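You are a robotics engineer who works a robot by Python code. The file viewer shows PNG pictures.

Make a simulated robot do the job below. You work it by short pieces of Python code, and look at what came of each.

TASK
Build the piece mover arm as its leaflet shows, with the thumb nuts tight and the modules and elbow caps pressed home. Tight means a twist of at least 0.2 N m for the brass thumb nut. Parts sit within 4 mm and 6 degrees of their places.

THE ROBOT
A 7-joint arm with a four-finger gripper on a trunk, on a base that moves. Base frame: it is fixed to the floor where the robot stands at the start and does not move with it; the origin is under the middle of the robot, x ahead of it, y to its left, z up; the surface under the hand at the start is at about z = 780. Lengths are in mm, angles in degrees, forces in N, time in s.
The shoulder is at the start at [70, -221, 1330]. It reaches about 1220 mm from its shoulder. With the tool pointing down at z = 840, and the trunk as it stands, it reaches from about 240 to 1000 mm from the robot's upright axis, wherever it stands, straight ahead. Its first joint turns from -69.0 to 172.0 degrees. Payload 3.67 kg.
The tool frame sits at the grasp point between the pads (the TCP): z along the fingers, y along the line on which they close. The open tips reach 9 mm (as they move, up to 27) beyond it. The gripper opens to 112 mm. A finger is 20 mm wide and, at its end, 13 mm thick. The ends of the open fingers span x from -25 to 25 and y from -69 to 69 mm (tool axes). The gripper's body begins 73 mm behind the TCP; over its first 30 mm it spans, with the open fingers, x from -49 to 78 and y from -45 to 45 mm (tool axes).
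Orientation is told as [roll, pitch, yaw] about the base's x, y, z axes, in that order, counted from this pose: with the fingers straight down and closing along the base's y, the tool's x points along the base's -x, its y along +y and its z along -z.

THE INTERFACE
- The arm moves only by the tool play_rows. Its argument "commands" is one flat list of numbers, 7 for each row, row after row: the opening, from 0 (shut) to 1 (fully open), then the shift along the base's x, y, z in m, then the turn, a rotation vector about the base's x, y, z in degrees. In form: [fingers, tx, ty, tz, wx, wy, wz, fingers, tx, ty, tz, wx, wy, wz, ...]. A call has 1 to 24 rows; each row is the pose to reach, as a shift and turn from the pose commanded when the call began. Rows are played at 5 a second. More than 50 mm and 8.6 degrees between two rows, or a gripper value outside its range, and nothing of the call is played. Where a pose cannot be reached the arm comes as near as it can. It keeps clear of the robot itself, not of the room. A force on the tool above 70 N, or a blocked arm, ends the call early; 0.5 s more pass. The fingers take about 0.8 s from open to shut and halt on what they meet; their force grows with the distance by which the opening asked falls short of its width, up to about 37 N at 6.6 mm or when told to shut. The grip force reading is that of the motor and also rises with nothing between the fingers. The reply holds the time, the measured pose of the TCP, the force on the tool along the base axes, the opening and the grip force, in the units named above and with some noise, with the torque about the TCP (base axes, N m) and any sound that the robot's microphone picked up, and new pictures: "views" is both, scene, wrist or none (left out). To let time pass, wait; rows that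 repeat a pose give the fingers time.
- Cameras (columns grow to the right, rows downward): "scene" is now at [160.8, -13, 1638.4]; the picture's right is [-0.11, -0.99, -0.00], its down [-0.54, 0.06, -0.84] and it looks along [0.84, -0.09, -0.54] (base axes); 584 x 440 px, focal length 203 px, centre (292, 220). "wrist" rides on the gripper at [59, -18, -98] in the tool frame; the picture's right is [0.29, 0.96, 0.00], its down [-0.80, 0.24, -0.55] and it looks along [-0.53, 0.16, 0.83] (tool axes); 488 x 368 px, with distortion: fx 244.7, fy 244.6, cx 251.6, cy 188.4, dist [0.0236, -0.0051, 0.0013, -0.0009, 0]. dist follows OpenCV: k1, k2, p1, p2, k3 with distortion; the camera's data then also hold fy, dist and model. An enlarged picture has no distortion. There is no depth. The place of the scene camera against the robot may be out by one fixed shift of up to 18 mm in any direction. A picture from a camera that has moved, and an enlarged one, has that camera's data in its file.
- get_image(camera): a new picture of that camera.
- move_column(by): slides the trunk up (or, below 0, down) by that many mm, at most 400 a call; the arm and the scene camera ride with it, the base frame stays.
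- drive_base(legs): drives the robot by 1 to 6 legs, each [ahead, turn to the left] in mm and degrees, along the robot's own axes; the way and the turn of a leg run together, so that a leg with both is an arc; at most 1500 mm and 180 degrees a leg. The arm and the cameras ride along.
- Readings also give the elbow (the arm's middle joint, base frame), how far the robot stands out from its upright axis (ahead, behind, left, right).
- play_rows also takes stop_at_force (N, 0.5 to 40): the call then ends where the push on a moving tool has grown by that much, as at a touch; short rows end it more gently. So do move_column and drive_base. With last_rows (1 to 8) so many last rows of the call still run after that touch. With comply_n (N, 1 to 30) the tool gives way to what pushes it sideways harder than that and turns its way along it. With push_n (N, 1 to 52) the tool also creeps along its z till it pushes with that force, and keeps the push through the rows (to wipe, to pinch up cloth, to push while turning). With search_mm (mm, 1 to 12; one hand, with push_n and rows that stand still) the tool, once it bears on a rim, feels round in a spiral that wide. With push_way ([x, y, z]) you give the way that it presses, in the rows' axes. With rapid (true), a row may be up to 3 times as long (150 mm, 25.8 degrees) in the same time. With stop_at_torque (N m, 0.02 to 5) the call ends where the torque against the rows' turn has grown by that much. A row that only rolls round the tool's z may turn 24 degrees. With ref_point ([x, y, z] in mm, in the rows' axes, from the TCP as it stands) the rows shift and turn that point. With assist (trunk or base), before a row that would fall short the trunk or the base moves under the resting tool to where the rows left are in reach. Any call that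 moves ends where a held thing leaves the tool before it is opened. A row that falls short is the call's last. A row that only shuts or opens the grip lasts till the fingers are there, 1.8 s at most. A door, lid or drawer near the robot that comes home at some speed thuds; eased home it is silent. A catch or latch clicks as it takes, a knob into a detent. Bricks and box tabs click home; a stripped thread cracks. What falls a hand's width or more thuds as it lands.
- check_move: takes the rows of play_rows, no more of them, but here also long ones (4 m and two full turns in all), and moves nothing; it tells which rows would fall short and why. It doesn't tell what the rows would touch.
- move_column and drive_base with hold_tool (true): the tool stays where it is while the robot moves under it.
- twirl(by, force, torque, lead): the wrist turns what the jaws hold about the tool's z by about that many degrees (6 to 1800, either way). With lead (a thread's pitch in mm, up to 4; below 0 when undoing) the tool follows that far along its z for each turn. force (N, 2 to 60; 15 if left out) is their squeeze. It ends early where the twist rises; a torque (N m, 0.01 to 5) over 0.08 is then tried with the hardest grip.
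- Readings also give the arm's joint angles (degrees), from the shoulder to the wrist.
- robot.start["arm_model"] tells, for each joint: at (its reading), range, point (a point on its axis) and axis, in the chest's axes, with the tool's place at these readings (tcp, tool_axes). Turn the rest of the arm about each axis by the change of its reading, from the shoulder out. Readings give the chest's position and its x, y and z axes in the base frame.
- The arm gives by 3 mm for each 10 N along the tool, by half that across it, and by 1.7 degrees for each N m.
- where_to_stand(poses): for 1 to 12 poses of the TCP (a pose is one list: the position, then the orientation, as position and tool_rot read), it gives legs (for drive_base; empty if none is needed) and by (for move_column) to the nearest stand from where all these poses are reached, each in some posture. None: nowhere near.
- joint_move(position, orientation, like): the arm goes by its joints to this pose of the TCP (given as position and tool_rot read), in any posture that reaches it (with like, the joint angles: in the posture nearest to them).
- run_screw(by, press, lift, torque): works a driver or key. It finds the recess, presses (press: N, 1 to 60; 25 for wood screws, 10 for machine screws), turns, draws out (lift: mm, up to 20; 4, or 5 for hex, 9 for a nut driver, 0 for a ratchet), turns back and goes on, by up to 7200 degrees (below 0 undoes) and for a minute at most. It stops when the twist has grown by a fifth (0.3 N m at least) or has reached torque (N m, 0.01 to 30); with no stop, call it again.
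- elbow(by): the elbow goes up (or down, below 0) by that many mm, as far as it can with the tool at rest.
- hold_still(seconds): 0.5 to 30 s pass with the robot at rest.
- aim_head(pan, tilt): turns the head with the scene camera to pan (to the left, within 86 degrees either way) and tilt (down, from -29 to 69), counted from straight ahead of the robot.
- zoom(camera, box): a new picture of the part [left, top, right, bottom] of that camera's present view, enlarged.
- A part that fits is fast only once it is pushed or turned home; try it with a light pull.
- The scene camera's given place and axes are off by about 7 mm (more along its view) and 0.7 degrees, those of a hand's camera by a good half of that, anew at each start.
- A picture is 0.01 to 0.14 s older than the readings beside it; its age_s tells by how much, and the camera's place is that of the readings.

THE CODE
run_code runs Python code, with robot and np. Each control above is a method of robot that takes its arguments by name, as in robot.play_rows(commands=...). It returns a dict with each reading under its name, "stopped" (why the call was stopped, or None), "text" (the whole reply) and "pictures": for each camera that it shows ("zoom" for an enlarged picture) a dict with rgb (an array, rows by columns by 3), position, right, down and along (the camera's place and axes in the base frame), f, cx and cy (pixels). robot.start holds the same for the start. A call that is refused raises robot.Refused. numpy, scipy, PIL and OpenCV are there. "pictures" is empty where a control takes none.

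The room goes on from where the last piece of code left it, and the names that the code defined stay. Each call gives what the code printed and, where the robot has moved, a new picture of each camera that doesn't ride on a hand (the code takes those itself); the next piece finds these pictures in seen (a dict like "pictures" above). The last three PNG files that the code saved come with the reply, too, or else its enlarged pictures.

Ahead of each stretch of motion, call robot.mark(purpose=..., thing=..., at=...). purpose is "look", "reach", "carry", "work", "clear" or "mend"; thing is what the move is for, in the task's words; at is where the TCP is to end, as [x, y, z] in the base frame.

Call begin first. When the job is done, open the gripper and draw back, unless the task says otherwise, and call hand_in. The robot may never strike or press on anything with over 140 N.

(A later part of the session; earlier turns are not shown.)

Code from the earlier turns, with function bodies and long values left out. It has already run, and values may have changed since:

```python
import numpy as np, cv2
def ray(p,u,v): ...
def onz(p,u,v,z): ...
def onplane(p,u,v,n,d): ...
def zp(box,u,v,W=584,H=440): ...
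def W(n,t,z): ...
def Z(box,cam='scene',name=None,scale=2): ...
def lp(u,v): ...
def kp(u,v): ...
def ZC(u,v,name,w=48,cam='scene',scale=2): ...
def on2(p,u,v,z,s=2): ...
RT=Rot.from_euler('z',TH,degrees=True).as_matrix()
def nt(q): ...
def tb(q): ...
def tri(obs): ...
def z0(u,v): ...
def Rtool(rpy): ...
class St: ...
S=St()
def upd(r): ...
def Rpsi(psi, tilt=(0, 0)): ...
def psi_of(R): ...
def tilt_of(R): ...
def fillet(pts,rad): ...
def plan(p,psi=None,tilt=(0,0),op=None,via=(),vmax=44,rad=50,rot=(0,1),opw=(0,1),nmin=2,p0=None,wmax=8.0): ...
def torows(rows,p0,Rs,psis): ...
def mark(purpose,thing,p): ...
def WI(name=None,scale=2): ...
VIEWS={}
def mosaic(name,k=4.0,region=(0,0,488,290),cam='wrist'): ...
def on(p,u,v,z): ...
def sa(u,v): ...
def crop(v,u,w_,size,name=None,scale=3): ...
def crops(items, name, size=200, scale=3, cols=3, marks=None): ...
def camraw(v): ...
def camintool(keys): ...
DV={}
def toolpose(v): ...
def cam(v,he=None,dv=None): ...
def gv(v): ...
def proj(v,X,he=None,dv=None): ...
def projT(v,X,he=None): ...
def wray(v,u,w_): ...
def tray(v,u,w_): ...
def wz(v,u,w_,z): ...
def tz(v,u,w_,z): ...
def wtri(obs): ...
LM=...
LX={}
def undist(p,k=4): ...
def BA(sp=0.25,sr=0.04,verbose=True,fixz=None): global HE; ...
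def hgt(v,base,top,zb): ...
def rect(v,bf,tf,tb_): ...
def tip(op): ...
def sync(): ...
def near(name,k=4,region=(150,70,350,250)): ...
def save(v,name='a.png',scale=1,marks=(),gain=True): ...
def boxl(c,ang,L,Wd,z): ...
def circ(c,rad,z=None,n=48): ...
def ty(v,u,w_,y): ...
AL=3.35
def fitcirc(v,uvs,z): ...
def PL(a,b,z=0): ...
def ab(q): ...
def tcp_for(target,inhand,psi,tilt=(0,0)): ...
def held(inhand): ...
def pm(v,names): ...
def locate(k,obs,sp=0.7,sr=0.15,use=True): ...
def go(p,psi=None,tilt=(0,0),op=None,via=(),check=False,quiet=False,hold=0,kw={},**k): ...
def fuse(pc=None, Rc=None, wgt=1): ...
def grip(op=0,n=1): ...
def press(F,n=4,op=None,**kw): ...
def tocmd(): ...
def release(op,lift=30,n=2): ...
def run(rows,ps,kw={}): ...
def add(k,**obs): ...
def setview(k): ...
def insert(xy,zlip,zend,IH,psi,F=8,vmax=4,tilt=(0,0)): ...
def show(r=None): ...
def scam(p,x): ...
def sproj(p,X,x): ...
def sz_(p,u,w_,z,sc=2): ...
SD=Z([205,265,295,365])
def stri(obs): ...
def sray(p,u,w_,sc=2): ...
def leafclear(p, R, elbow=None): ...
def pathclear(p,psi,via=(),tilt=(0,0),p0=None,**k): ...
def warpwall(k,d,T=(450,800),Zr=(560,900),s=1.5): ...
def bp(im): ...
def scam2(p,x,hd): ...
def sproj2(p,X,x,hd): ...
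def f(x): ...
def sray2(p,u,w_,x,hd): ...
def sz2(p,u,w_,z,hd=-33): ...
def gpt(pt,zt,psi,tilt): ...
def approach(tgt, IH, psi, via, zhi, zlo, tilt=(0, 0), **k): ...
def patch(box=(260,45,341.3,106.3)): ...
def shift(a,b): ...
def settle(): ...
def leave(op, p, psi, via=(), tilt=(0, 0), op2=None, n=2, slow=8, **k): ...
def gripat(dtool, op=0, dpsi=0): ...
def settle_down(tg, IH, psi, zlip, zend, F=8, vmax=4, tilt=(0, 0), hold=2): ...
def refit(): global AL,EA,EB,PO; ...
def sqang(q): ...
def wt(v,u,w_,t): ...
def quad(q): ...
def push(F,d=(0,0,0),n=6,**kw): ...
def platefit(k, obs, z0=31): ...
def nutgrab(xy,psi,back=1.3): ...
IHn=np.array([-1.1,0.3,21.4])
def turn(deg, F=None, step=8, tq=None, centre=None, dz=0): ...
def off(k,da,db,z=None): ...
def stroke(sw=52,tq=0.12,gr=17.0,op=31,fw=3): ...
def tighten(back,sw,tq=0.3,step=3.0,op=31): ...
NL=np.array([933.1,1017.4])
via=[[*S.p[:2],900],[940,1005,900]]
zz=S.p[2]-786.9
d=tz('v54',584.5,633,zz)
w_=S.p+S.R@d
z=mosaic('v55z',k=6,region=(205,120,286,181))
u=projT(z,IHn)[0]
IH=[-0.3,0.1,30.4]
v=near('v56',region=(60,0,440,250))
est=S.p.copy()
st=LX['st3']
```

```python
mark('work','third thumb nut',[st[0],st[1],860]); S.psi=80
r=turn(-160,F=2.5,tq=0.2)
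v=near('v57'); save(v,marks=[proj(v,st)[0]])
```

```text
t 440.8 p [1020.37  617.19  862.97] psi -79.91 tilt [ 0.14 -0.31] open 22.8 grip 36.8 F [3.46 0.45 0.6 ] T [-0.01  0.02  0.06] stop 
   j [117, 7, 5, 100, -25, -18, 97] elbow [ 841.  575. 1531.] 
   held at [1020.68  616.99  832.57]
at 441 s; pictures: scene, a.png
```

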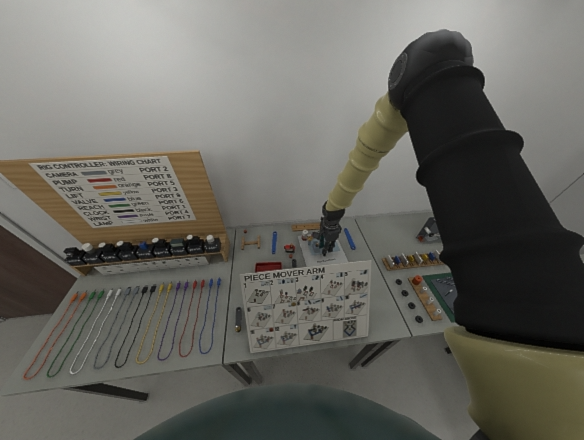

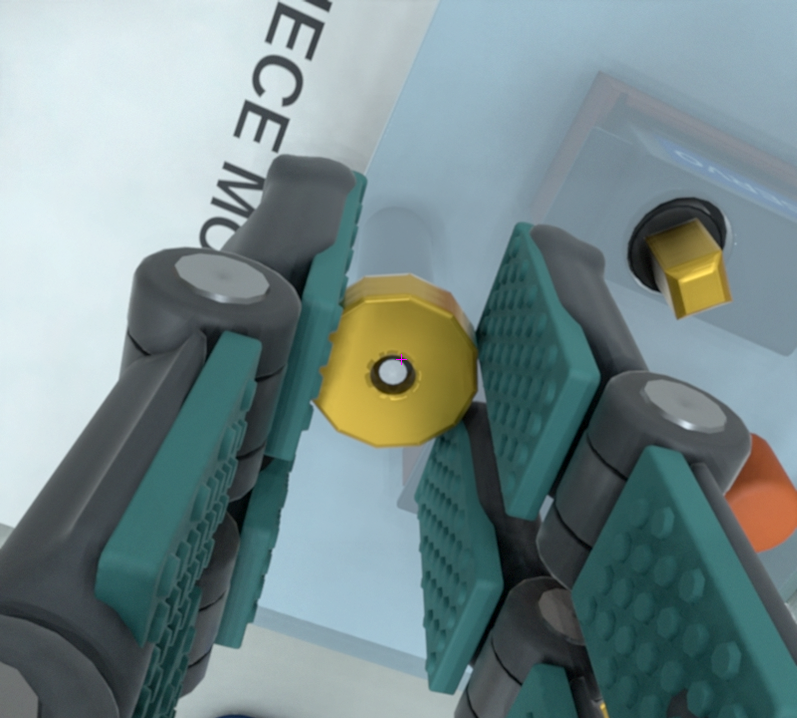

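```python
d=tz('v57',392.5,371,22.1); print(d)
tocmd(); ps=psi_of(S.R); S.psi=ps
q=S.rest+S.R@np.array([d[0],d[1],0]); q[2]-=2.5
r=run([(31,S.rest,ps,(0,0)),(31,q,ps,(0,0))],ps)
def stroke(sw=160,tq=0.12,gr=17.0,op=31):
    nb=int(np.ceil(S.back/23.5)); fw=int(np.ceil(sw/23.5))
    back=[op/112,0,0,0,0,0,0]
    for k in list(range(1,nb+1))+[nb]: back+=[op/112,0,0,0,0,0,S.back*k/nb]
    back+=[gr/112,0,0,0,0,0,S.back]
    r0=robot.play_rows(commands=[float(x) for x in back])
    if r0['stopped']: return r0,upd(r0)
    rows=[]
    for k in range(1,fw+1): rows+=[gr/112,0,0,0,0,0,-sw*k/fw]
    rows+=rows[-7:]
    r=upd(robot.play_rows(commands=[float(x) for x in rows],stop_at_torque=tq)); S.cop=gr
    S.back=sw
    return r0,r
S.back=160; S.tot=160
for i in range(9):
    r0,r=stroke(); S.tot+=160
    print(i,r['t'],'back psi %.1f'%psi_of(RT.T@Rtool(r0['tool_rot'])),nt(r0['contact_force']),'fw psi %.1f'%psi_of(S.R),S.p,'F',nt(r['contact_force']),'Tz',r['wrist_torque'][2],r['stopped'],r.get('heard'))
    if r['stopped']: break
print(S.tot); fuse()
v=near('v58'); save(v,marks=[proj(v,st)[0]])
```

```text
[-0.45  0.1  22.1 ]
t 442.0 p [1021.2   617.05  859.4 ] psi -79.91 tilt [-0.26  0.29] open 30.2 grip 0.1 F [-0.79 -0.24  0.1 ] T [-0.04 -0.    0.02] stop 
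   j [116, 7, 5, 100, -24, -18, 97] elbow [ 844.  581. 1526.] 
   meas-cmd [ 0.66  0.29 -1.07]
0 447.0 back psi 80.0 [-1.03  0.55  0.4 ] fw psi -80.0 [1020.27  617.94  858.3 ] F [-0.24  3.12 -0.2 ] Tz 0.0 None None
1 452.3 back psi 80.1 [-0.4   1.05  0.7 ] fw psi -80.1 [1020.49  617.95  858.1 ] F [-2.4   2.64 -0.1 ] Tz -0.02 None None
2 457.0 back psi 79.8 [-1.06  0.41  0.2 ] fw psi -80.1 [1019.75  617.63  859.1 ] F [-0.65  2.64  1.1 ] Tz 0.06 None None
3 462.3 back psi 79.9 [-1.82  1.47  0.7 ] fw psi -80.1 [1021.41  618.16  858.6 ] F [-1.22  2.42 -0.2 ] Tz 0.05 None None
4 467.2 back psi 80.3 [-1.    1.27  1.4 ] fw psi -80.2 [1021.74  618.59  858.7 ] F [-1.42  2.18 -0.4 ] Tz 0.03 None None
5 472.0 back psi 80.1 [-0.93  0.96  0.6 ] fw psi -80.1 [1020.23  617.22  858.9 ] F [-0.94  1.18  1.3 ] Tz -0.04 None None
6 477.0 back psi 80.0 [-1.08 -1.12 -0.2 ] fw psi -80.2 [1021.24  617.48  858.9 ] F [-1.44  5.9   0.2 ] Tz 0.02 None None
7 483.0 back psi 79.9 [-1.03  1.71  1.1 ] fw psi -80.4 [1020.37  617.18  858.6 ] F [-2.07 -2.18 -0.5 ] Tz 0.08 None None
8 486.9 back psi 79.8 [-1.41  1.37  0.5 ] fw psi 63.0 [1020.83  619.91  860.8 ] F [-2.37  0.44  0.7 ] Tz -0.07 stopped in row 3: the torque grew by the amount asked; the commanded pose is now the measured one None
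1600
at 487 s; pictures: scene, a.png
```

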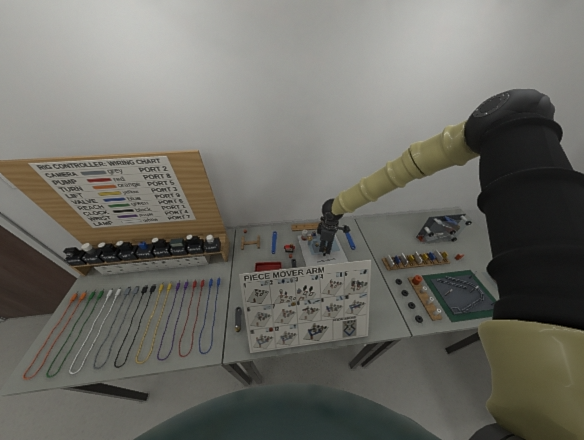

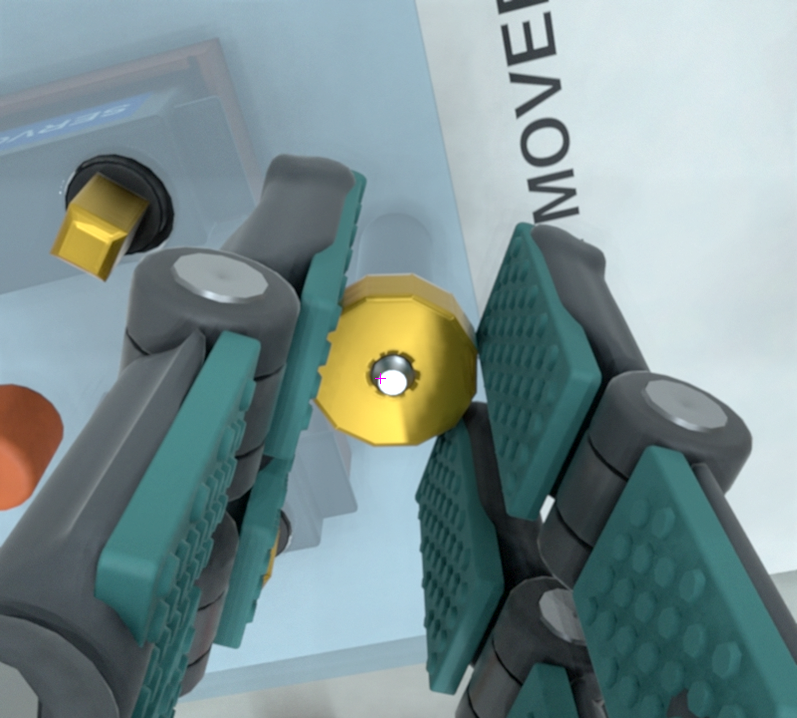

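```python
rows=[0,0,0,0,0,0,0]
for k in range(1,24): rows+=[0,0,0,0,0,0,-4.3*k]
r=upd(robot.play_rows(commands=[float(x) for x in rows],stop_at_torque=0.4)); S.cop=0; fuse(); S.psi=psi_of(S.R); show()
v=near('v59'); save(v,marks=[proj(v,st)[0]])
```

```text
t 492.8 p [1020.82  618.9   860.04] psi -35.11 tilt [ 0.04 -0.05] open 22.5 grip 36.0 F [-0.57  0.94  0.3 ] T [0.01 0.02 0.36] stop 
   j [115, 17, 15, 100, -55, -26, 76] elbow [ 827.  492. 1505.]
at 493 s; pictures: scene, a.png
```

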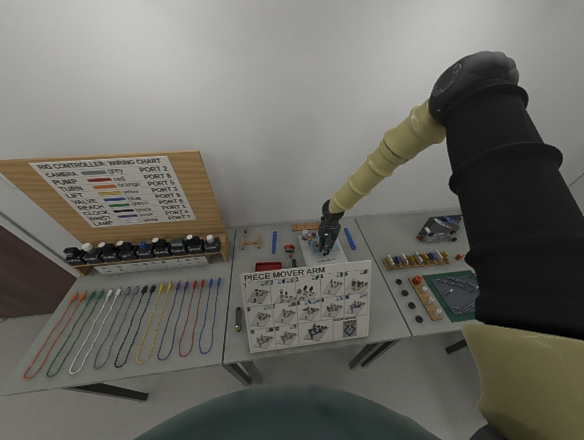

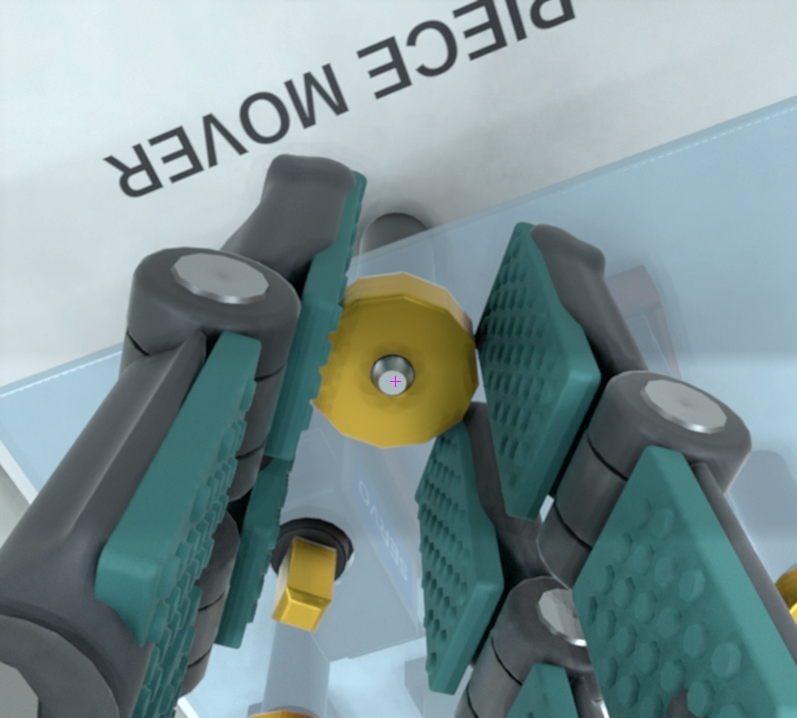

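```python
hubL,res_=wtri([('v48',1299.5,668.5),('v1',1525,510)]); print(hubL,res_)
print(sqang([wz('v48',*u,hubL[2]) for u in [(1277,659),(1319,647),(1320,679),(1283,690)]]))
pinL=LX['pinL']; dL=(pinL-hubL)[:2]; aL=np.degrees(np.arctan2(dL[1],dL[0])); print(pinL,np.linalg.norm(dL),aL)
print('shafts',sqang([wz('v45',*u,840.5) for u in [(723,228),(791,248),(771,319),(708,301)]]),sqang([wz('v48',*u,840.5) for u in [(930,268),(984,284),(966,347),(907,330)]]),AL)
g=hubL[:2]+dL/np.linalg.norm(dL)*14; PSI=aL-180
mark('reach','plain crank',[*g,808])
S.p=S.pm.copy()
leave(31,[*g,818],PSI,via=[[*S.p[:2],897],[g[0],g[1]-3,893]],rad=35,op2=33,rot=(0.25,0.8),slow=10)
v=near('v60',region=(100,0,400,250)); save(v,marks=[proj(v,hubL)[0],proj(v,pinL)[0]])
```

```text
[1008.49  769.47  788.25] [0.23, 0.23]
(np.float64(82.74072066136267), array([8.9, 8.6, 8. , 8.8]), array([1008.5 ,  769.89]))
[938.2  774.71 805.11] 70.48569844655745 175.73839465579832
shafts (np.float64(49.15742912272088), array([8.1, 8. , 7.8, 7.9]), array([1057.19,  590.29])) (np.float64(47.20607806806463), array([7.5, 7.9, 8.4, 7.9]), array([1053.28,  650.44])) 3.4724178938003667
t 496.2 p [994.3  769.3  816.75] psi -4.80 tilt [-0.12  0.1 ] open 32.4 grip 0.1 F [ 0.02 -1.39  0.5 ] T [0.04 0.05 0.02] stop 
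   j [110, 6, 21, 100, -64, -24, 66] elbow [ 864.  599. 1470.] 
   meas-cmd [-0.23 -1.21 -1.25]
at 496 s; pictures: scene, a.png
```

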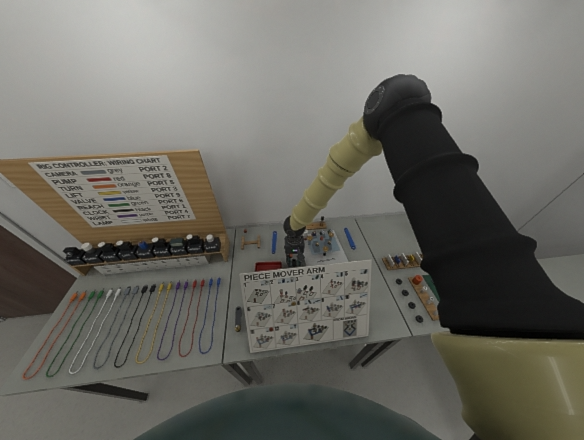

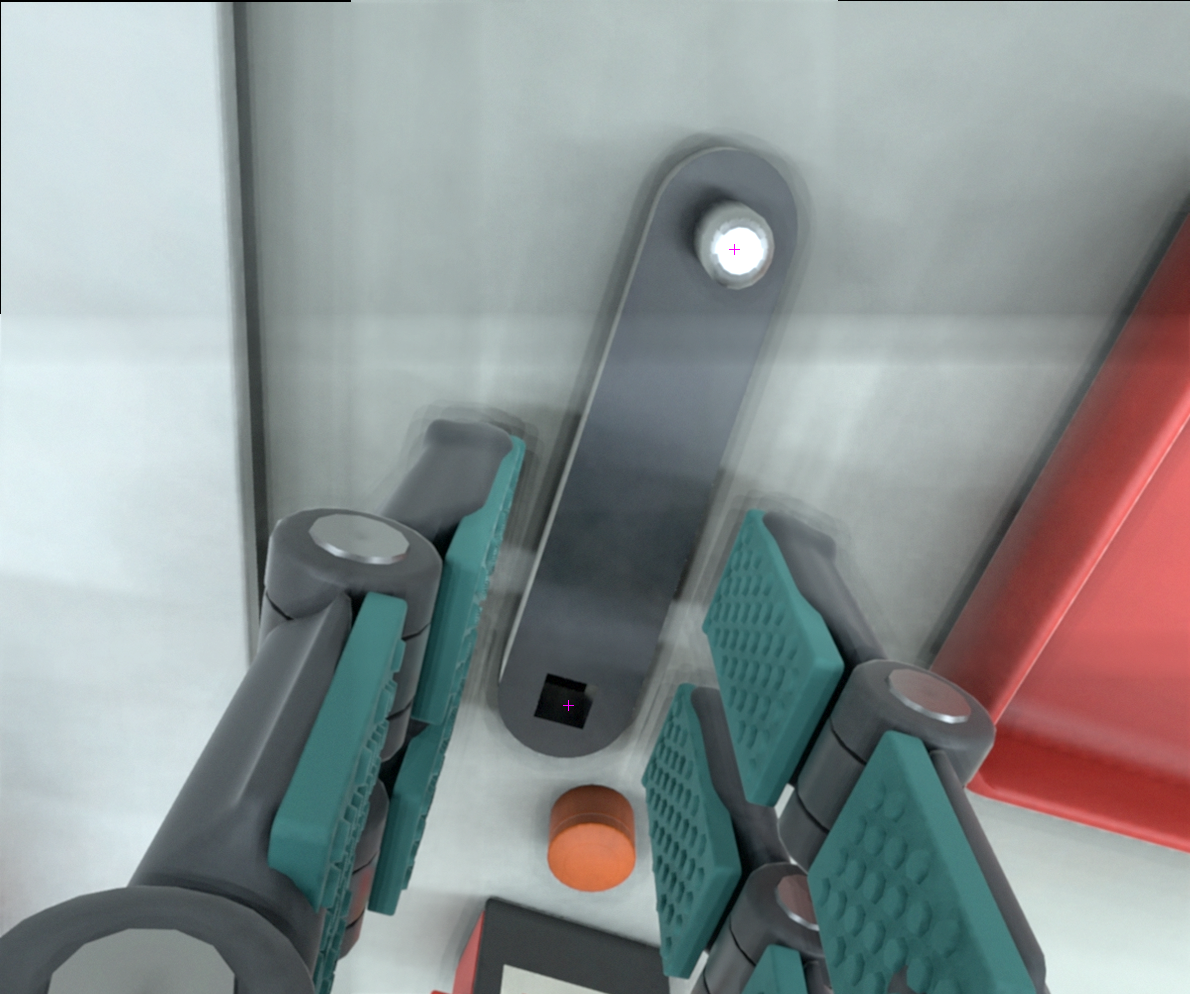

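```python
add('v60',hubL=(566.5,701),pinL=(739,250),capM=(592,859)); add('v48',hubL=(1299.5,668.5),capM=(1171,753)); add('v1',hubL=(1525,510))
BA(0.8,0.12,verbose=False); est=S.p.copy(); setview('v60'); hubL,pinL=LX['hubL'],LX['pinL']; dL=(pinL-hubL)[:2]; aL=np.degrees(np.arctan2(dL[1],dL[0]))
e1,e2=wz('v60',660,195,hubL[2]),wz('v60',504,680,hubL[2]); print(DV['v60'],hubL,pinL,np.linalg.norm(dL),aL,np.degrees(np.arctan2(*(e1-e2)[1::-1])),LX['capM'],'width',np.linalg.norm(wz('v60',502,690,hubL[2])-wz('v60',634,720,hubL[2])))
g=hubL[:2]+dL/np.linalg.norm(dL)*14
r=nutgrab(g,aL-180)
v=near('v61',region=(100,0,400,250)); save(v)
```

```text
HE [ 5.8   0.49 -9.63  0.13 -0.    0.04] sd [0.31 0.22 0.5  0.07 0.08 0.07] fing [24.28  5.35 -0.13] {'v2': (56.2, 25.9), 'v1': (79.6, 21.1), 'v0': (112.1, 9.0)} rms 0.47
v2 [-0.42 -0.14 -0.07 -0.    0.05 -0.07] {'P': [-3.4, -0.1]}
v48 [0.16 0.35 0.22 0.07 0.07 0.05] {'kn2': [-3.9, 1.2]}
[ 0.16 -0.34  0.43 -0.   -0.01  0.01] [1008.    768.77  788.88] [938.25 774.86 805.2 ] 70.02296988635948 175.00782862854197 173.43250790374444 [1039.11  779.11  788.49] width 21.839851595442582
t 498.2 p [994.01 769.46 806.91] psi -5.35 tilt [-0.09 -0.35] open 32.4 grip 0.4 F [ 0.02 -0.22  0.9 ] T [0.04 0.03 0.  ] stop stopped in row 7: the force on the tool changed by as much as was asked; th
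   j [109, 6, 21, 99, -65, -24, 68] elbow [ 868.  602. 1461.] 
   meas-cmd [-0.05 -0.53  3.88]
t 498.8 p [993.12 769.92 808.91] psi -5.34 tilt [-0.06 -0.35] open 19.0 grip 36.7 F [ 0.38 -0.24  0.2 ] T [-0.02 -0.02  0.01] stop 
   j [109, 6, 21, 100, -65, -24, 68] elbow [ 869.  600. 1465.]
at 499 s; pictures: scene, a.png
```

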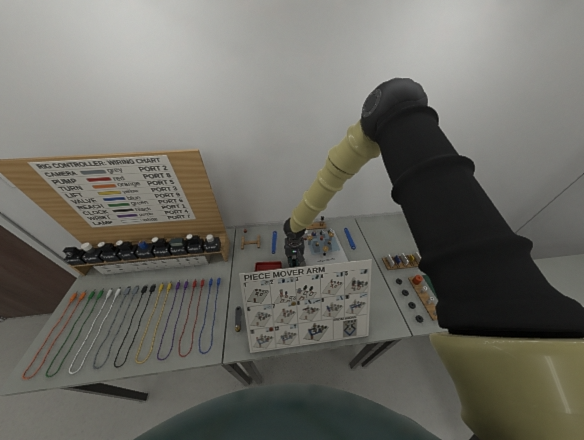

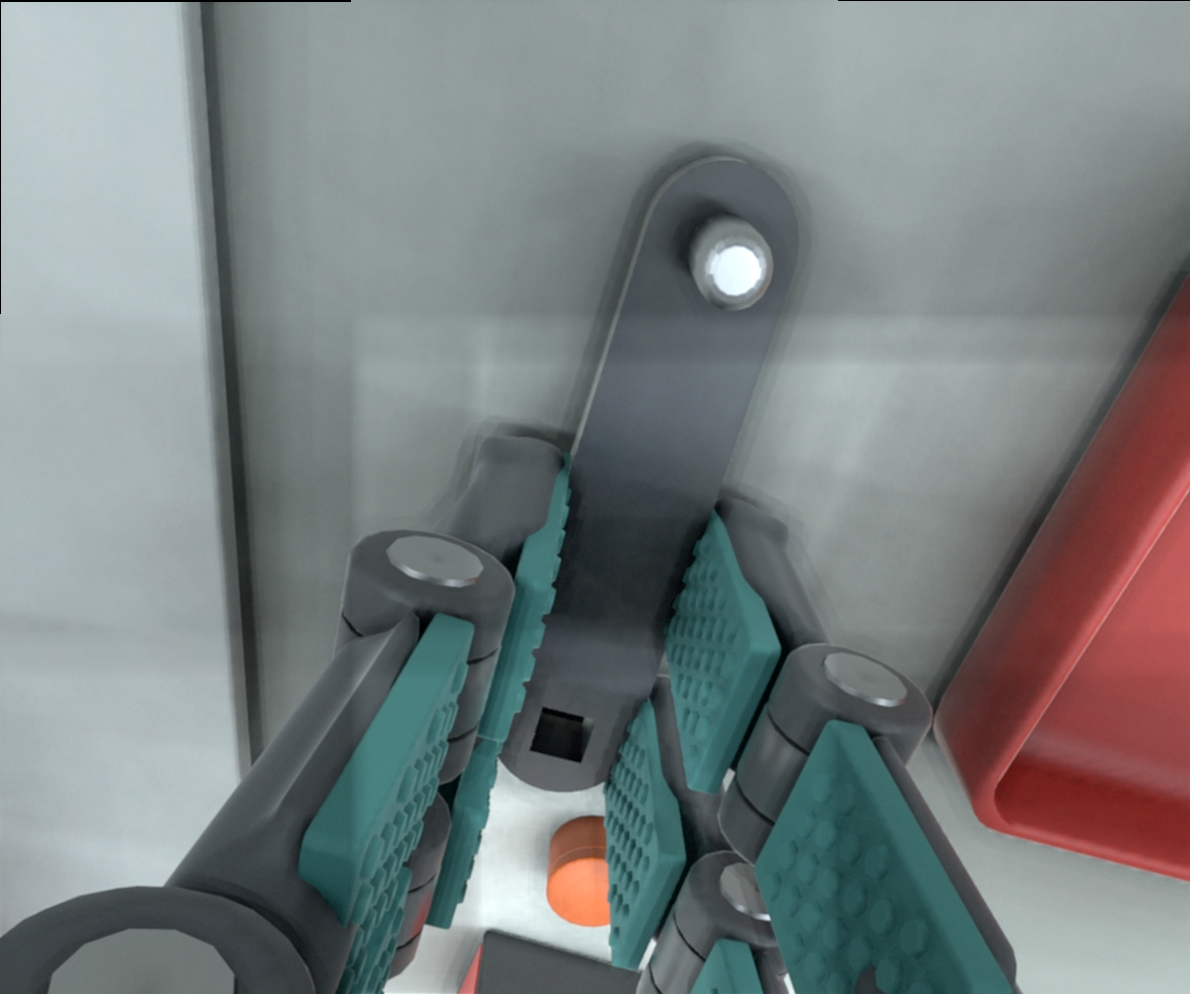

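```python
for zz in (18.5,19.5,20.5):
    h_,p_=tz('v61',562.3,734.5,zz),tz('v61',736,271,zz-16.3); print(zz,h_,p_,np.linalg.norm((h_-p_)[:2]),np.degrees(np.arctan2(*(p_-h_)[1::-1])),sqang([tz('v61',*u,zz) for u in [(543,707),(596,719),(581,762),(529,750)]])[:2])
h_,p_=tz('v61',562.3,734.5,19.5),tz('v61',736,271,3.2); yawc=np.degrees(np.arctan2(*(p_-h_)[1::-1]))
IH=[h_[0],h_[1],30.0]; PSI=AL-45+yawc; sh=LX['shL']; S.psi=-5.3; print(IH,PSI,sh)
t_=tcp_for([*sh[:2],860],IH,PSI)
mark('carry','plain crank',[t_[0],t_[1],860])
approach(sh,IH,PSI,[[*S.p[:2],897],[t_[0],t_[1]+2,897]],856,847.5,rad=25,rot=(0.25,0.85))
settle()
v=near('v62',region=(60,0,440,260)); save(v,marks=pm('v62',['st1','st2','st3','P','Rr','shL','shR','kn2']))
```

```text
18.5 [-14.08  -0.07  18.5 ] [55.05 -0.26  2.2 ] 69.12775861368698 -0.1590995112802555 (np.float64(89.40423653399935), array([8.2, 8.2, 8.3, 8.1]))
19.5 [-14.7    0.06  19.5 ] [54.96 -0.11  3.2 ] 69.6645374005335 -0.1427211881538108 (np.float64(89.40423653399934), array([8.3, 8.3, 8.4, 8.2]))
20.5 [-15.33   0.2   20.5 ] [54.87  0.05  4.2 ] 70.20132179285686 -0.1265933327488313 (np.float64(89.40423653399931), array([8.4, 8.3, 8.4, 8.2]))
[np.float64(-14.70281650705357), np.float64(0.06455957977465232), 30.0] -41.670303294353445 [1053.4   650.2   844.06]
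t 501.5 p [1043.47  659.65  878.16] psi -41.38 tilt [-0.11  0.17] open 19.0 grip 36.9 F [0.81 0.6  0.1 ] T [ 0.01 -0.02  0.01] stop 
   j [115, 14, 17, 98, -51, -29, 82] elbow [ 837.  523. 1511.] 
   meas-cmd [ 1.1  -0.28  0.66]
at 502 s; pictures: scene, a.png
```

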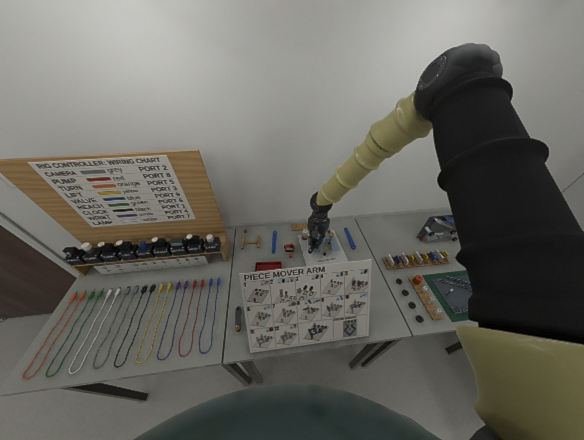

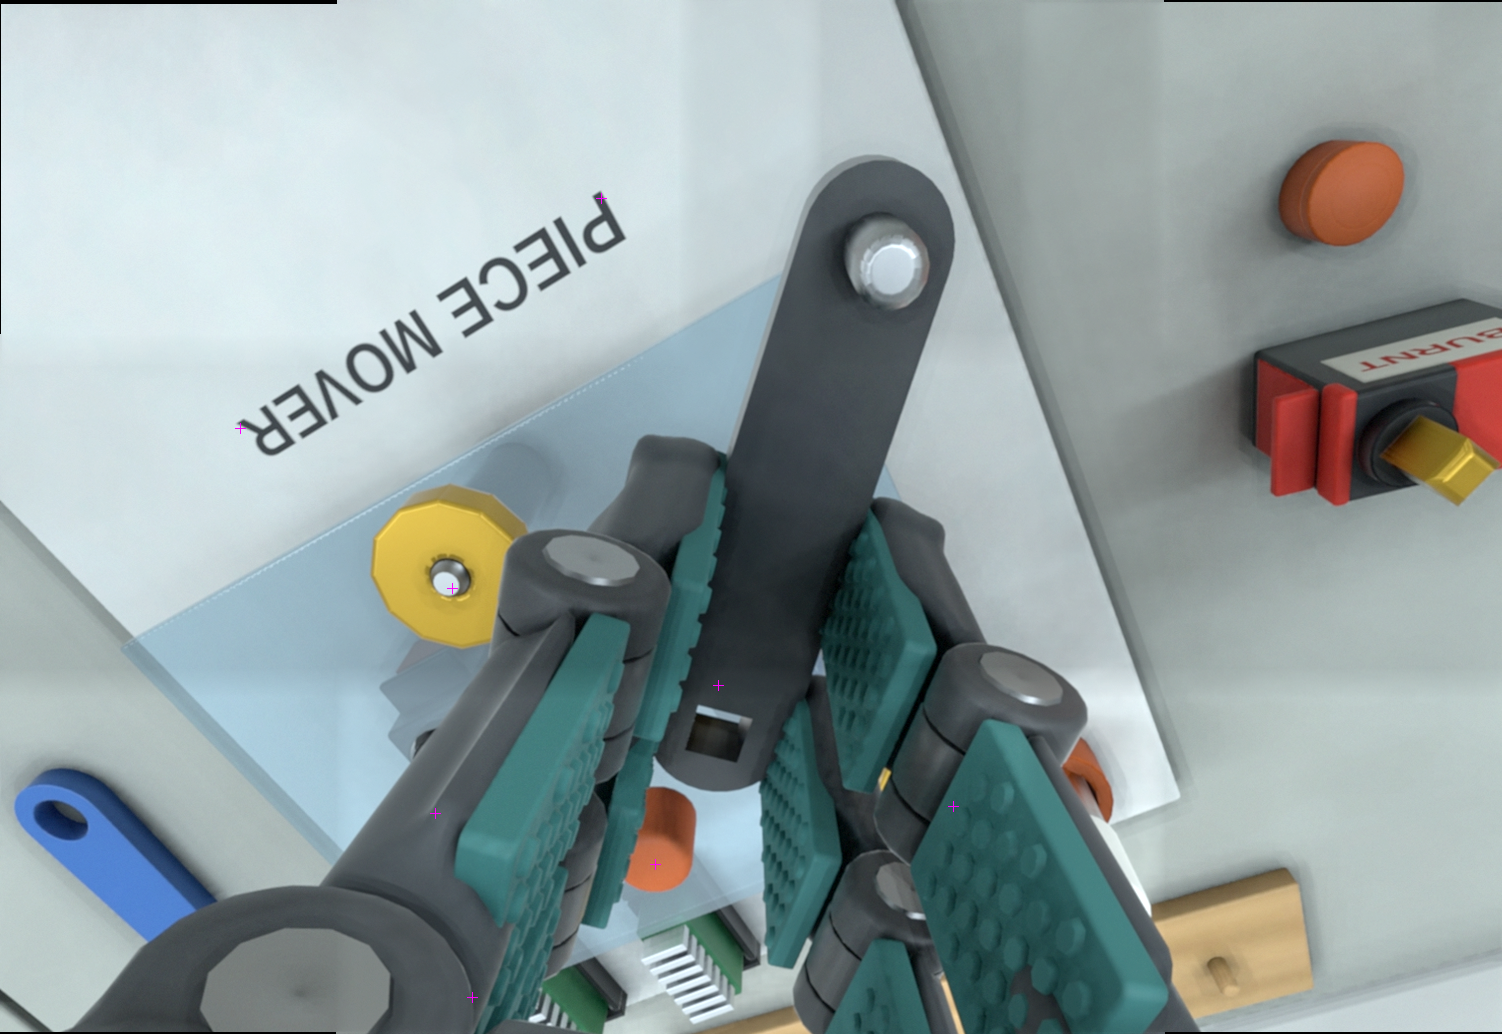

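```python
add('v62',P=(601,192),Rr=(237,424),st3=(446,584),plBL=(1180,797),lk2b=(61,819))
add('v57',st3=(392.5,371),shL=(700,292)); add('v58',st3=(392,382),shR=(82,250)); add('v59',st3=(392.5,382),shL=(301,612),Rr=(104,158))
BA(0.8,0.12,verbose=False); refit(); est=S.p.copy(); setview('v62'); IH=[-15.05,0.15,30.1]; sh=LX['shL']
print(DV['v62'],est,S.p,psi_of(S.R),tilt_of(S.R),held(IH),{k:(LX[k],ab(LX[k])) for k in ('shL','shR')})
PSI=AL-45-0.3
r=settle_down(sh,IH,PSI,845,826,F=5,vmax=2.2,hold=2)
v=near('v63',region=(130,50,370,250)); save(v,marks=pm('v63',['st3','shL']))
```

```text
HE [ 6.    0.4  -9.96  0.13 -0.    0.02] sd [0.3  0.21 0.49 0.06 0.08 0.06] fing [24.36  5.37 -0.01] {'v2': (56.2, 26.0), 'v1': (79.6, 21.2), 'v0': (112.1, 9.0)} rms 9.7
v2 [-0.6  -0.21 -0.21  0.01  0.04 -0.1 ] {'P': [-3.1, -0.9]}
v48 [0.03 0.23 0.19 0.15 0.05 0.03] {'P': [0.4, 5.2], 'kn2': [-4.0, 1.0]}
v59 [-0.3   0.79  0.15 -0.1  -0.01  0.32] {'shL': [347.9, -96.8]}
[1064.94  620.5 ] 3.4700724280427604 0.26 {'st1': array([34.16, 54.77]), 'st2': array([ 33.76, -54.73]), 'st3': array([-43.89,   0.24])} 787.0891289438833 800.6488484788899
[ 0.8   0.12 -0.35  0.02  0.03  0.04] [1043.1   659.75  878.02] [1043.9   660.13  877.17] -41.30977710577449 [-0.12  0.17] [1055.22  650.25  847.06] {'shL': (array([1053.17,  649.56,  845.12]), array([-10.  ,  29.72])), 'shR': (array([1057.06,  590.13,  843.19]), array([ -9.71, -29.83]))}
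t 505.0 p [1042.44  659.86  859.49] psi -41.87 tilt [0.38 0.11] open 19.0 grip 36.9 F [ 0.22 -0.57  0.7 ] T [ 0.   -0.02  0.02] stop stopped in row 12: the force on the tool changed by as much as was asked; t
   j [114, 14, 17, 97, -51, -27, 82] elbow [ 843.  525. 1502.] 
   meas-cmd [0.59 0.38 3.39]
   held at [1053.69  650.13  829.3 ]
at 505 s; pictures: scene, a.png
```

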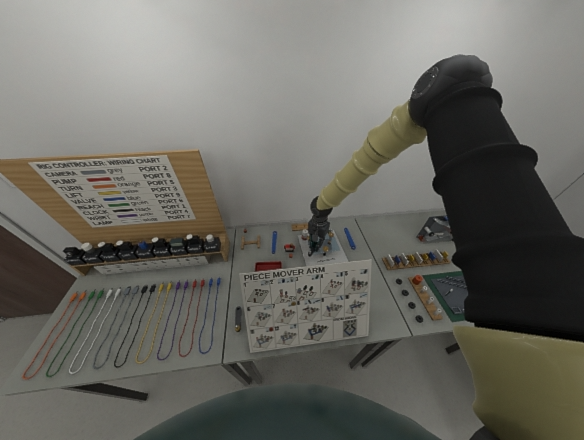

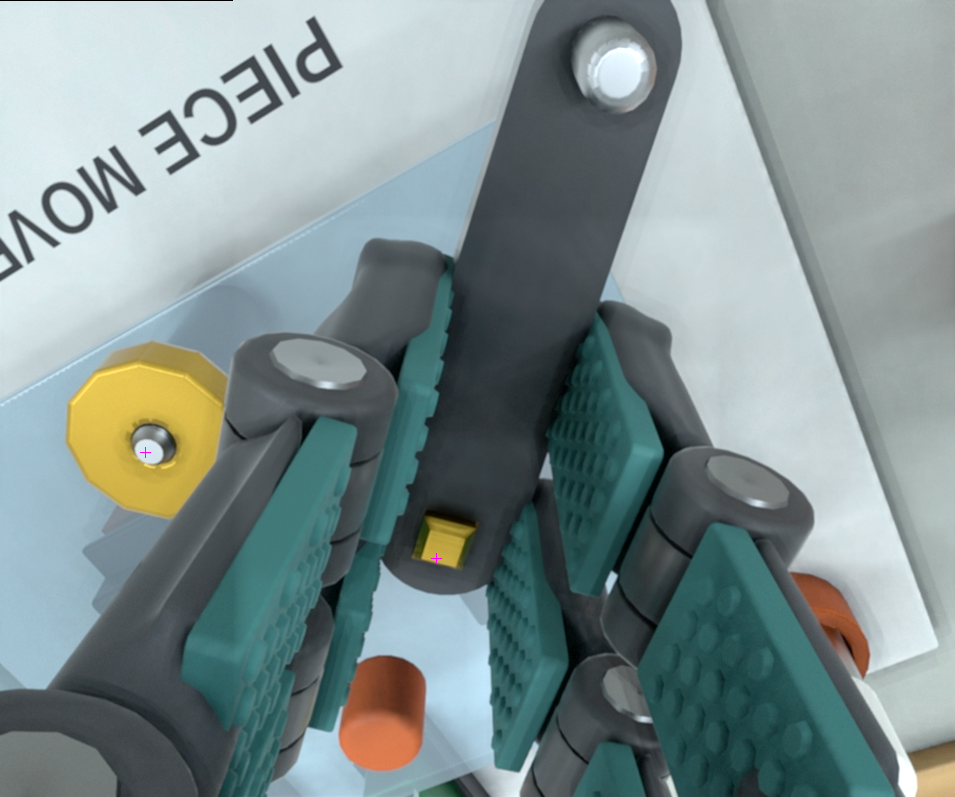

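```python
LM['shL']=[o for o in LM['shL'] if o[0]!='v59']; add('v59',shR=(301,612))
BA(0.8,0.12,verbose=False); refit(); print({k:(LX[k],ab(LX[k])) for k in ('shL','shR')})
mark('work','plain crank',S.p)
r=push(12,n=4)
z=mosaic('v64z',k=6,region=(200,160,281,221)); save(z,'a.png',scale=1.5)
```

```text
HE [ 6.01  0.4  -9.91  0.13 -0.02  0.03] sd [0.3  0.21 0.49 0.06 0.08 0.06] fing [24.36  5.36 -0.02] {'v2': (56.2, 26.0), 'v1': (79.6, 21.2), 'v0': (112.1, 9.0)} rms 0.5
v2 [-0.59 -0.2  -0.21  0.01  0.05 -0.09] {'P': [-3.1, -0.8]}
v48 [0.02 0.34 0.2  0.11 0.05 0.03] {'P': [0.3, 4.4], 'kn2': [-4.1, 1.0]}
[1064.95  620.5 ] 3.472681188025854 0.26 {'st1': array([34.15, 54.82]), 'st2': array([ 33.72, -54.74]), 'st3': array([-43.87,   0.19])} 787.1015290920581 800.6389387314912
{'shL': (array([1053.12,  649.96,  844.36]), array([-10.03,  30.12])), 'shR': (array([1056.93,  590.03,  843.29]), array([ -9.85, -29.92]))}
t 506.0 p [1042.2   659.78  859.01] psi -41.98 tilt [ 0.05 -0.22] open 19.0 grip 35.9 F [ 0.29 -0.87 10.7 ] T [-0.23 -0.13 -0.03] stop 
   j [114, 14, 17, 97, -51, -27, 82] elbow [ 840.  528. 1497.] {'mean force': [-1.06, -0.66, 8.37]}
   held at [1053.61  649.86  828.95]
at 506 s; pictures: scene, a.png
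```

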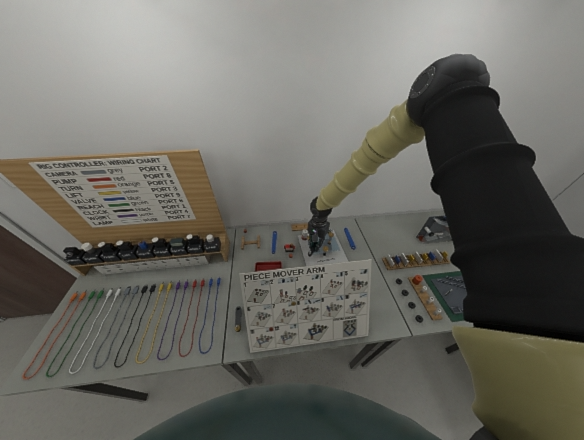

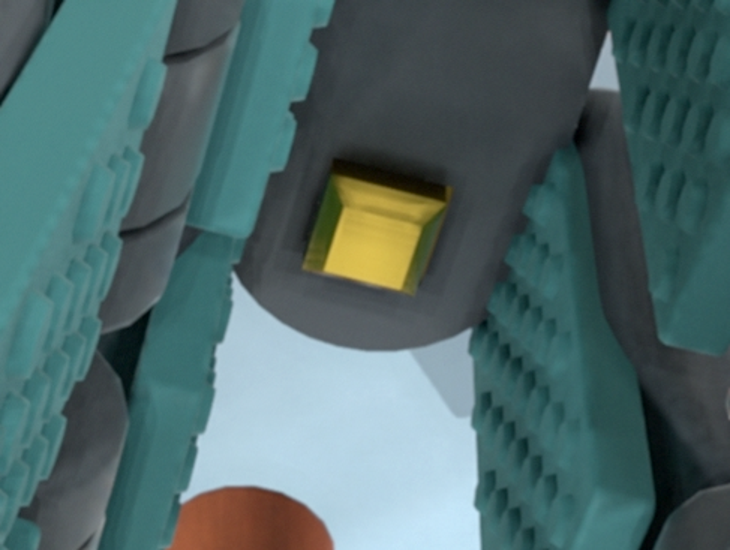

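```python
hubR=wz('v11',31,173.5,788.9); print(hubR,[sz_(SD,467,541,z) for z in (805,813,820)],sz_(SD,476,556,796),sz_(SD,483,390,788.9))
T7=(-7,0)
def gR(z,dt=0): return tcp_for([802,1015+dt,z],[0,0,28.5],0,T7)
for e in ([855,850,1450],[865,800,1420],[870,750,1390]): print(e,leafclear(gR(782),Rpsi(0,T7),np.array(e)),leafclear(gR(825,8),Rpsi(0,T7),np.array(e)))
via=[[*S.p[:2],905],[905,1065,905],[815,1055,895]]
print(pathclear(gR(822,8),0,via,tilt=T7,rad=60,rot=(0.2,0.7)))
go(gR(822,8),0,tilt=T7,via=via,rad=60,rot=(0.2,0.7),check=True)
```

```text
[ 817.23 1016.43  788.9 ] [array([ 748.03, 1015.12,  805.  ]), array([ 745.29, 1013.48,  813.  ]), array([ 742.89, 1012.05,  820.  ])] [ 744.76 1012.98  796.  ] [ 815.79 1014.62  788.9 ]
[855, 850, 1450] 16.02722096768042 24.069051415833098
[865, 800, 1420] 9.394151967536928 24.069051415833098
[870, 750, 1390] 2.125355900926529 24.069051415833098
24.3
15 every row is in reach
at 506 s; pictures: scene
```

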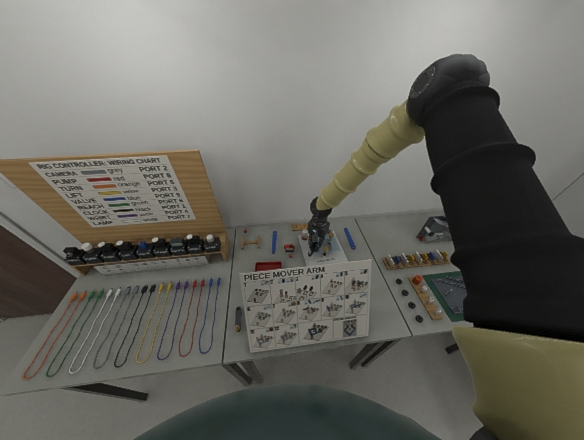

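```python
S.p=S.pm.copy()
mark('reach','collared crank',gR(782))
leave(28,gR(820,8),0,via=via,tilt=T7,rad=60,rot=(0.2,0.7),op2=30,slow=6)
print(leafclear(S.p,S.R,nt(S.r['elbow'])))
v=near('v65',region=(60,0,400,250)); save(v,marks=[proj(v,hubR)[0]])
Z([200,235,297,345],name='b.png',scale=1);
```

```text
t 510.9 p [ 801.88 1027.69  847.46] psi 0.17 tilt [-6.92  0.4 ] open 28.6 grip 0.1 F [-0.03  0.45  0.2 ] T [ 0.01 -0.02 -0.02] stop 
   j [107, -11, 42, 108, -83, -44, 106] elbow [ 866.  764. 1449.] 
   meas-cmd [-0.12  1.22 -0.83]
25.295101075506064
at 511 s; pictures: scene, a.png, b.png
```

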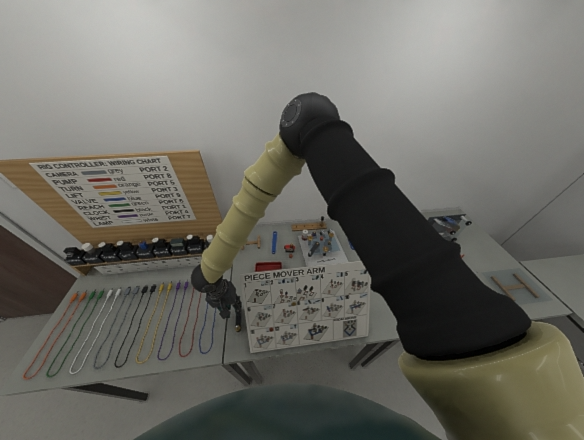

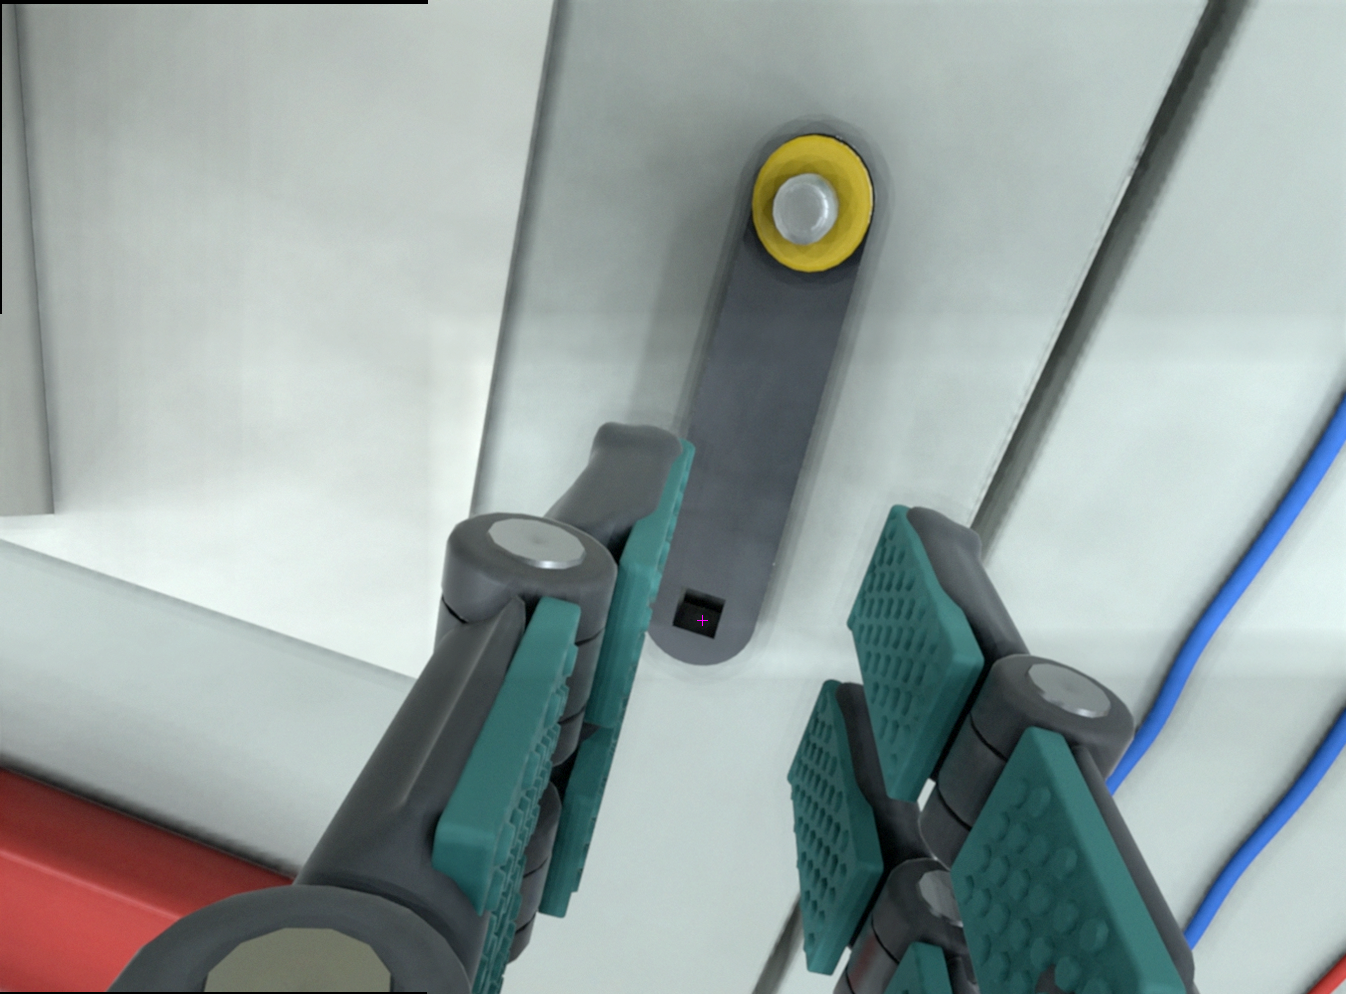

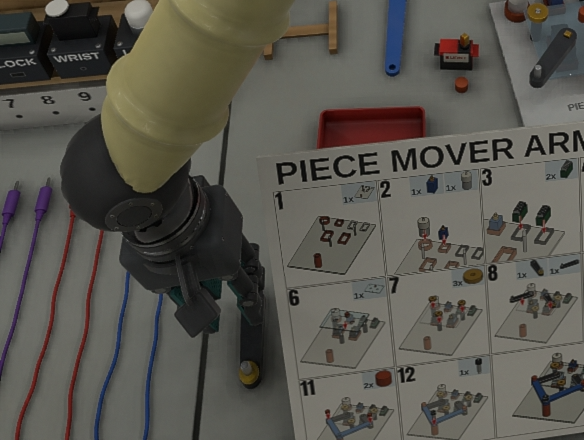

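```python
hubR=wz('v65',699,613,788.9); cR=wz('v65',812.5,203,797); dR=(cR-hubR)[:2]; aR=np.degrees(np.arctan2(dR[1],dR[0])); print(hubR,cR,np.linalg.norm(dR),aR,stri([sray(SD,467,541),wray('v65',802,210)]))
corr=S.p-toolpose(VIEWS['v65'])[0]; print(corr)
pc,Rc=S.p.copy(),S.R.copy()
r=upd(robot.elbow(by=35)); fuse(pc,Rc,0.4); show()
print(leafclear(gR(782),Rpsi(0,T7),nt(r['elbow'])+[5,0,-40]))
```

```text
[ 815.93 1015.36  788.9 ] [ 745.52 1014.64  797.  ] 70.41530482213892 -179.41401928803305 (array([ 746.13, 1014.18,  810.2 ]), [0.17, 0.17])
[ 0.45 -0.48  0.38]
t 512.0 p [ 801.71 1027.1   847.66] psi 0.13 tilt [-6.9   0.34] open 28.6 grip 0.0 F [ 0.34 -0.38 -0.6 ] T [0.02 0.   0.02] stop 
   j [112, -17, 38, 108, -76, -36, 103] elbow [ 838.  815. 1487.] 
13.187895834032496
at 512 s; pictures: scene
```

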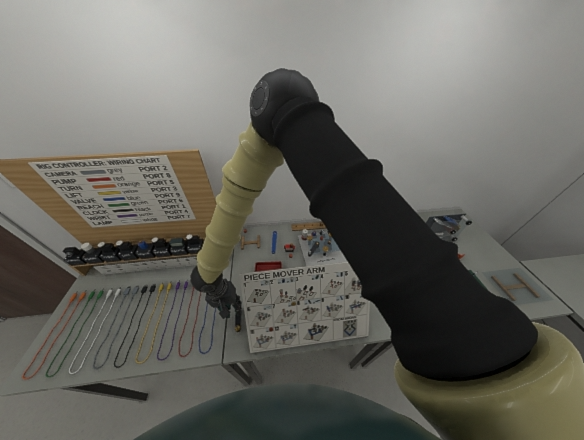

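```python
PSI=aR+180; g=hubR[:2]+dR/np.linalg.norm(dR)*14+corr[:2]*0.5; Rg=Rpsi(PSI,T7)
def ax(z): # TCP for the fingertips' middle at height z on the line through the crank's middle
    c0=np.array([*g,786.0]); tipp=c0+Rg[:,2]*(786.0-z)/-Rg[2,2]; return tipp-Rg[:,2]*28.5
ps=psi_of(S.R)
rows=[(29,ax(z),PSI,T7) for z in (808,800,795,791,788,785.5,783.5,781.5,779.5,777.5)]
r=run(rows,ps,dict(stop_at_force=3)); print('tips',held([0,0,28.5]),leafclear(S.p,S.R,nt(r['elbow'])))
v=near('v66',region=(100,0,400,250)); save(v)
```

```text
t 514.9 p [ 801.88 1018.1   808.79] psi 0.57 tilt [-6.91 -0.07] open 28.6 grip 0.0 F [-0.39 -0.12  1.3 ] T [-0.01 -0.02  0.03] stop stopped in row 10: the force on the tool changed by as much as was asked; t
   j [104, -12, 40, 107, -87, -42, 108] elbow [ 866.  769. 1417.] 
   meas-cmd [-0.28  0.69  3.01]
tips [ 801.91 1014.66  780.5 ] 4.920169996573982
at 515 s; pictures: scene, a.png
```

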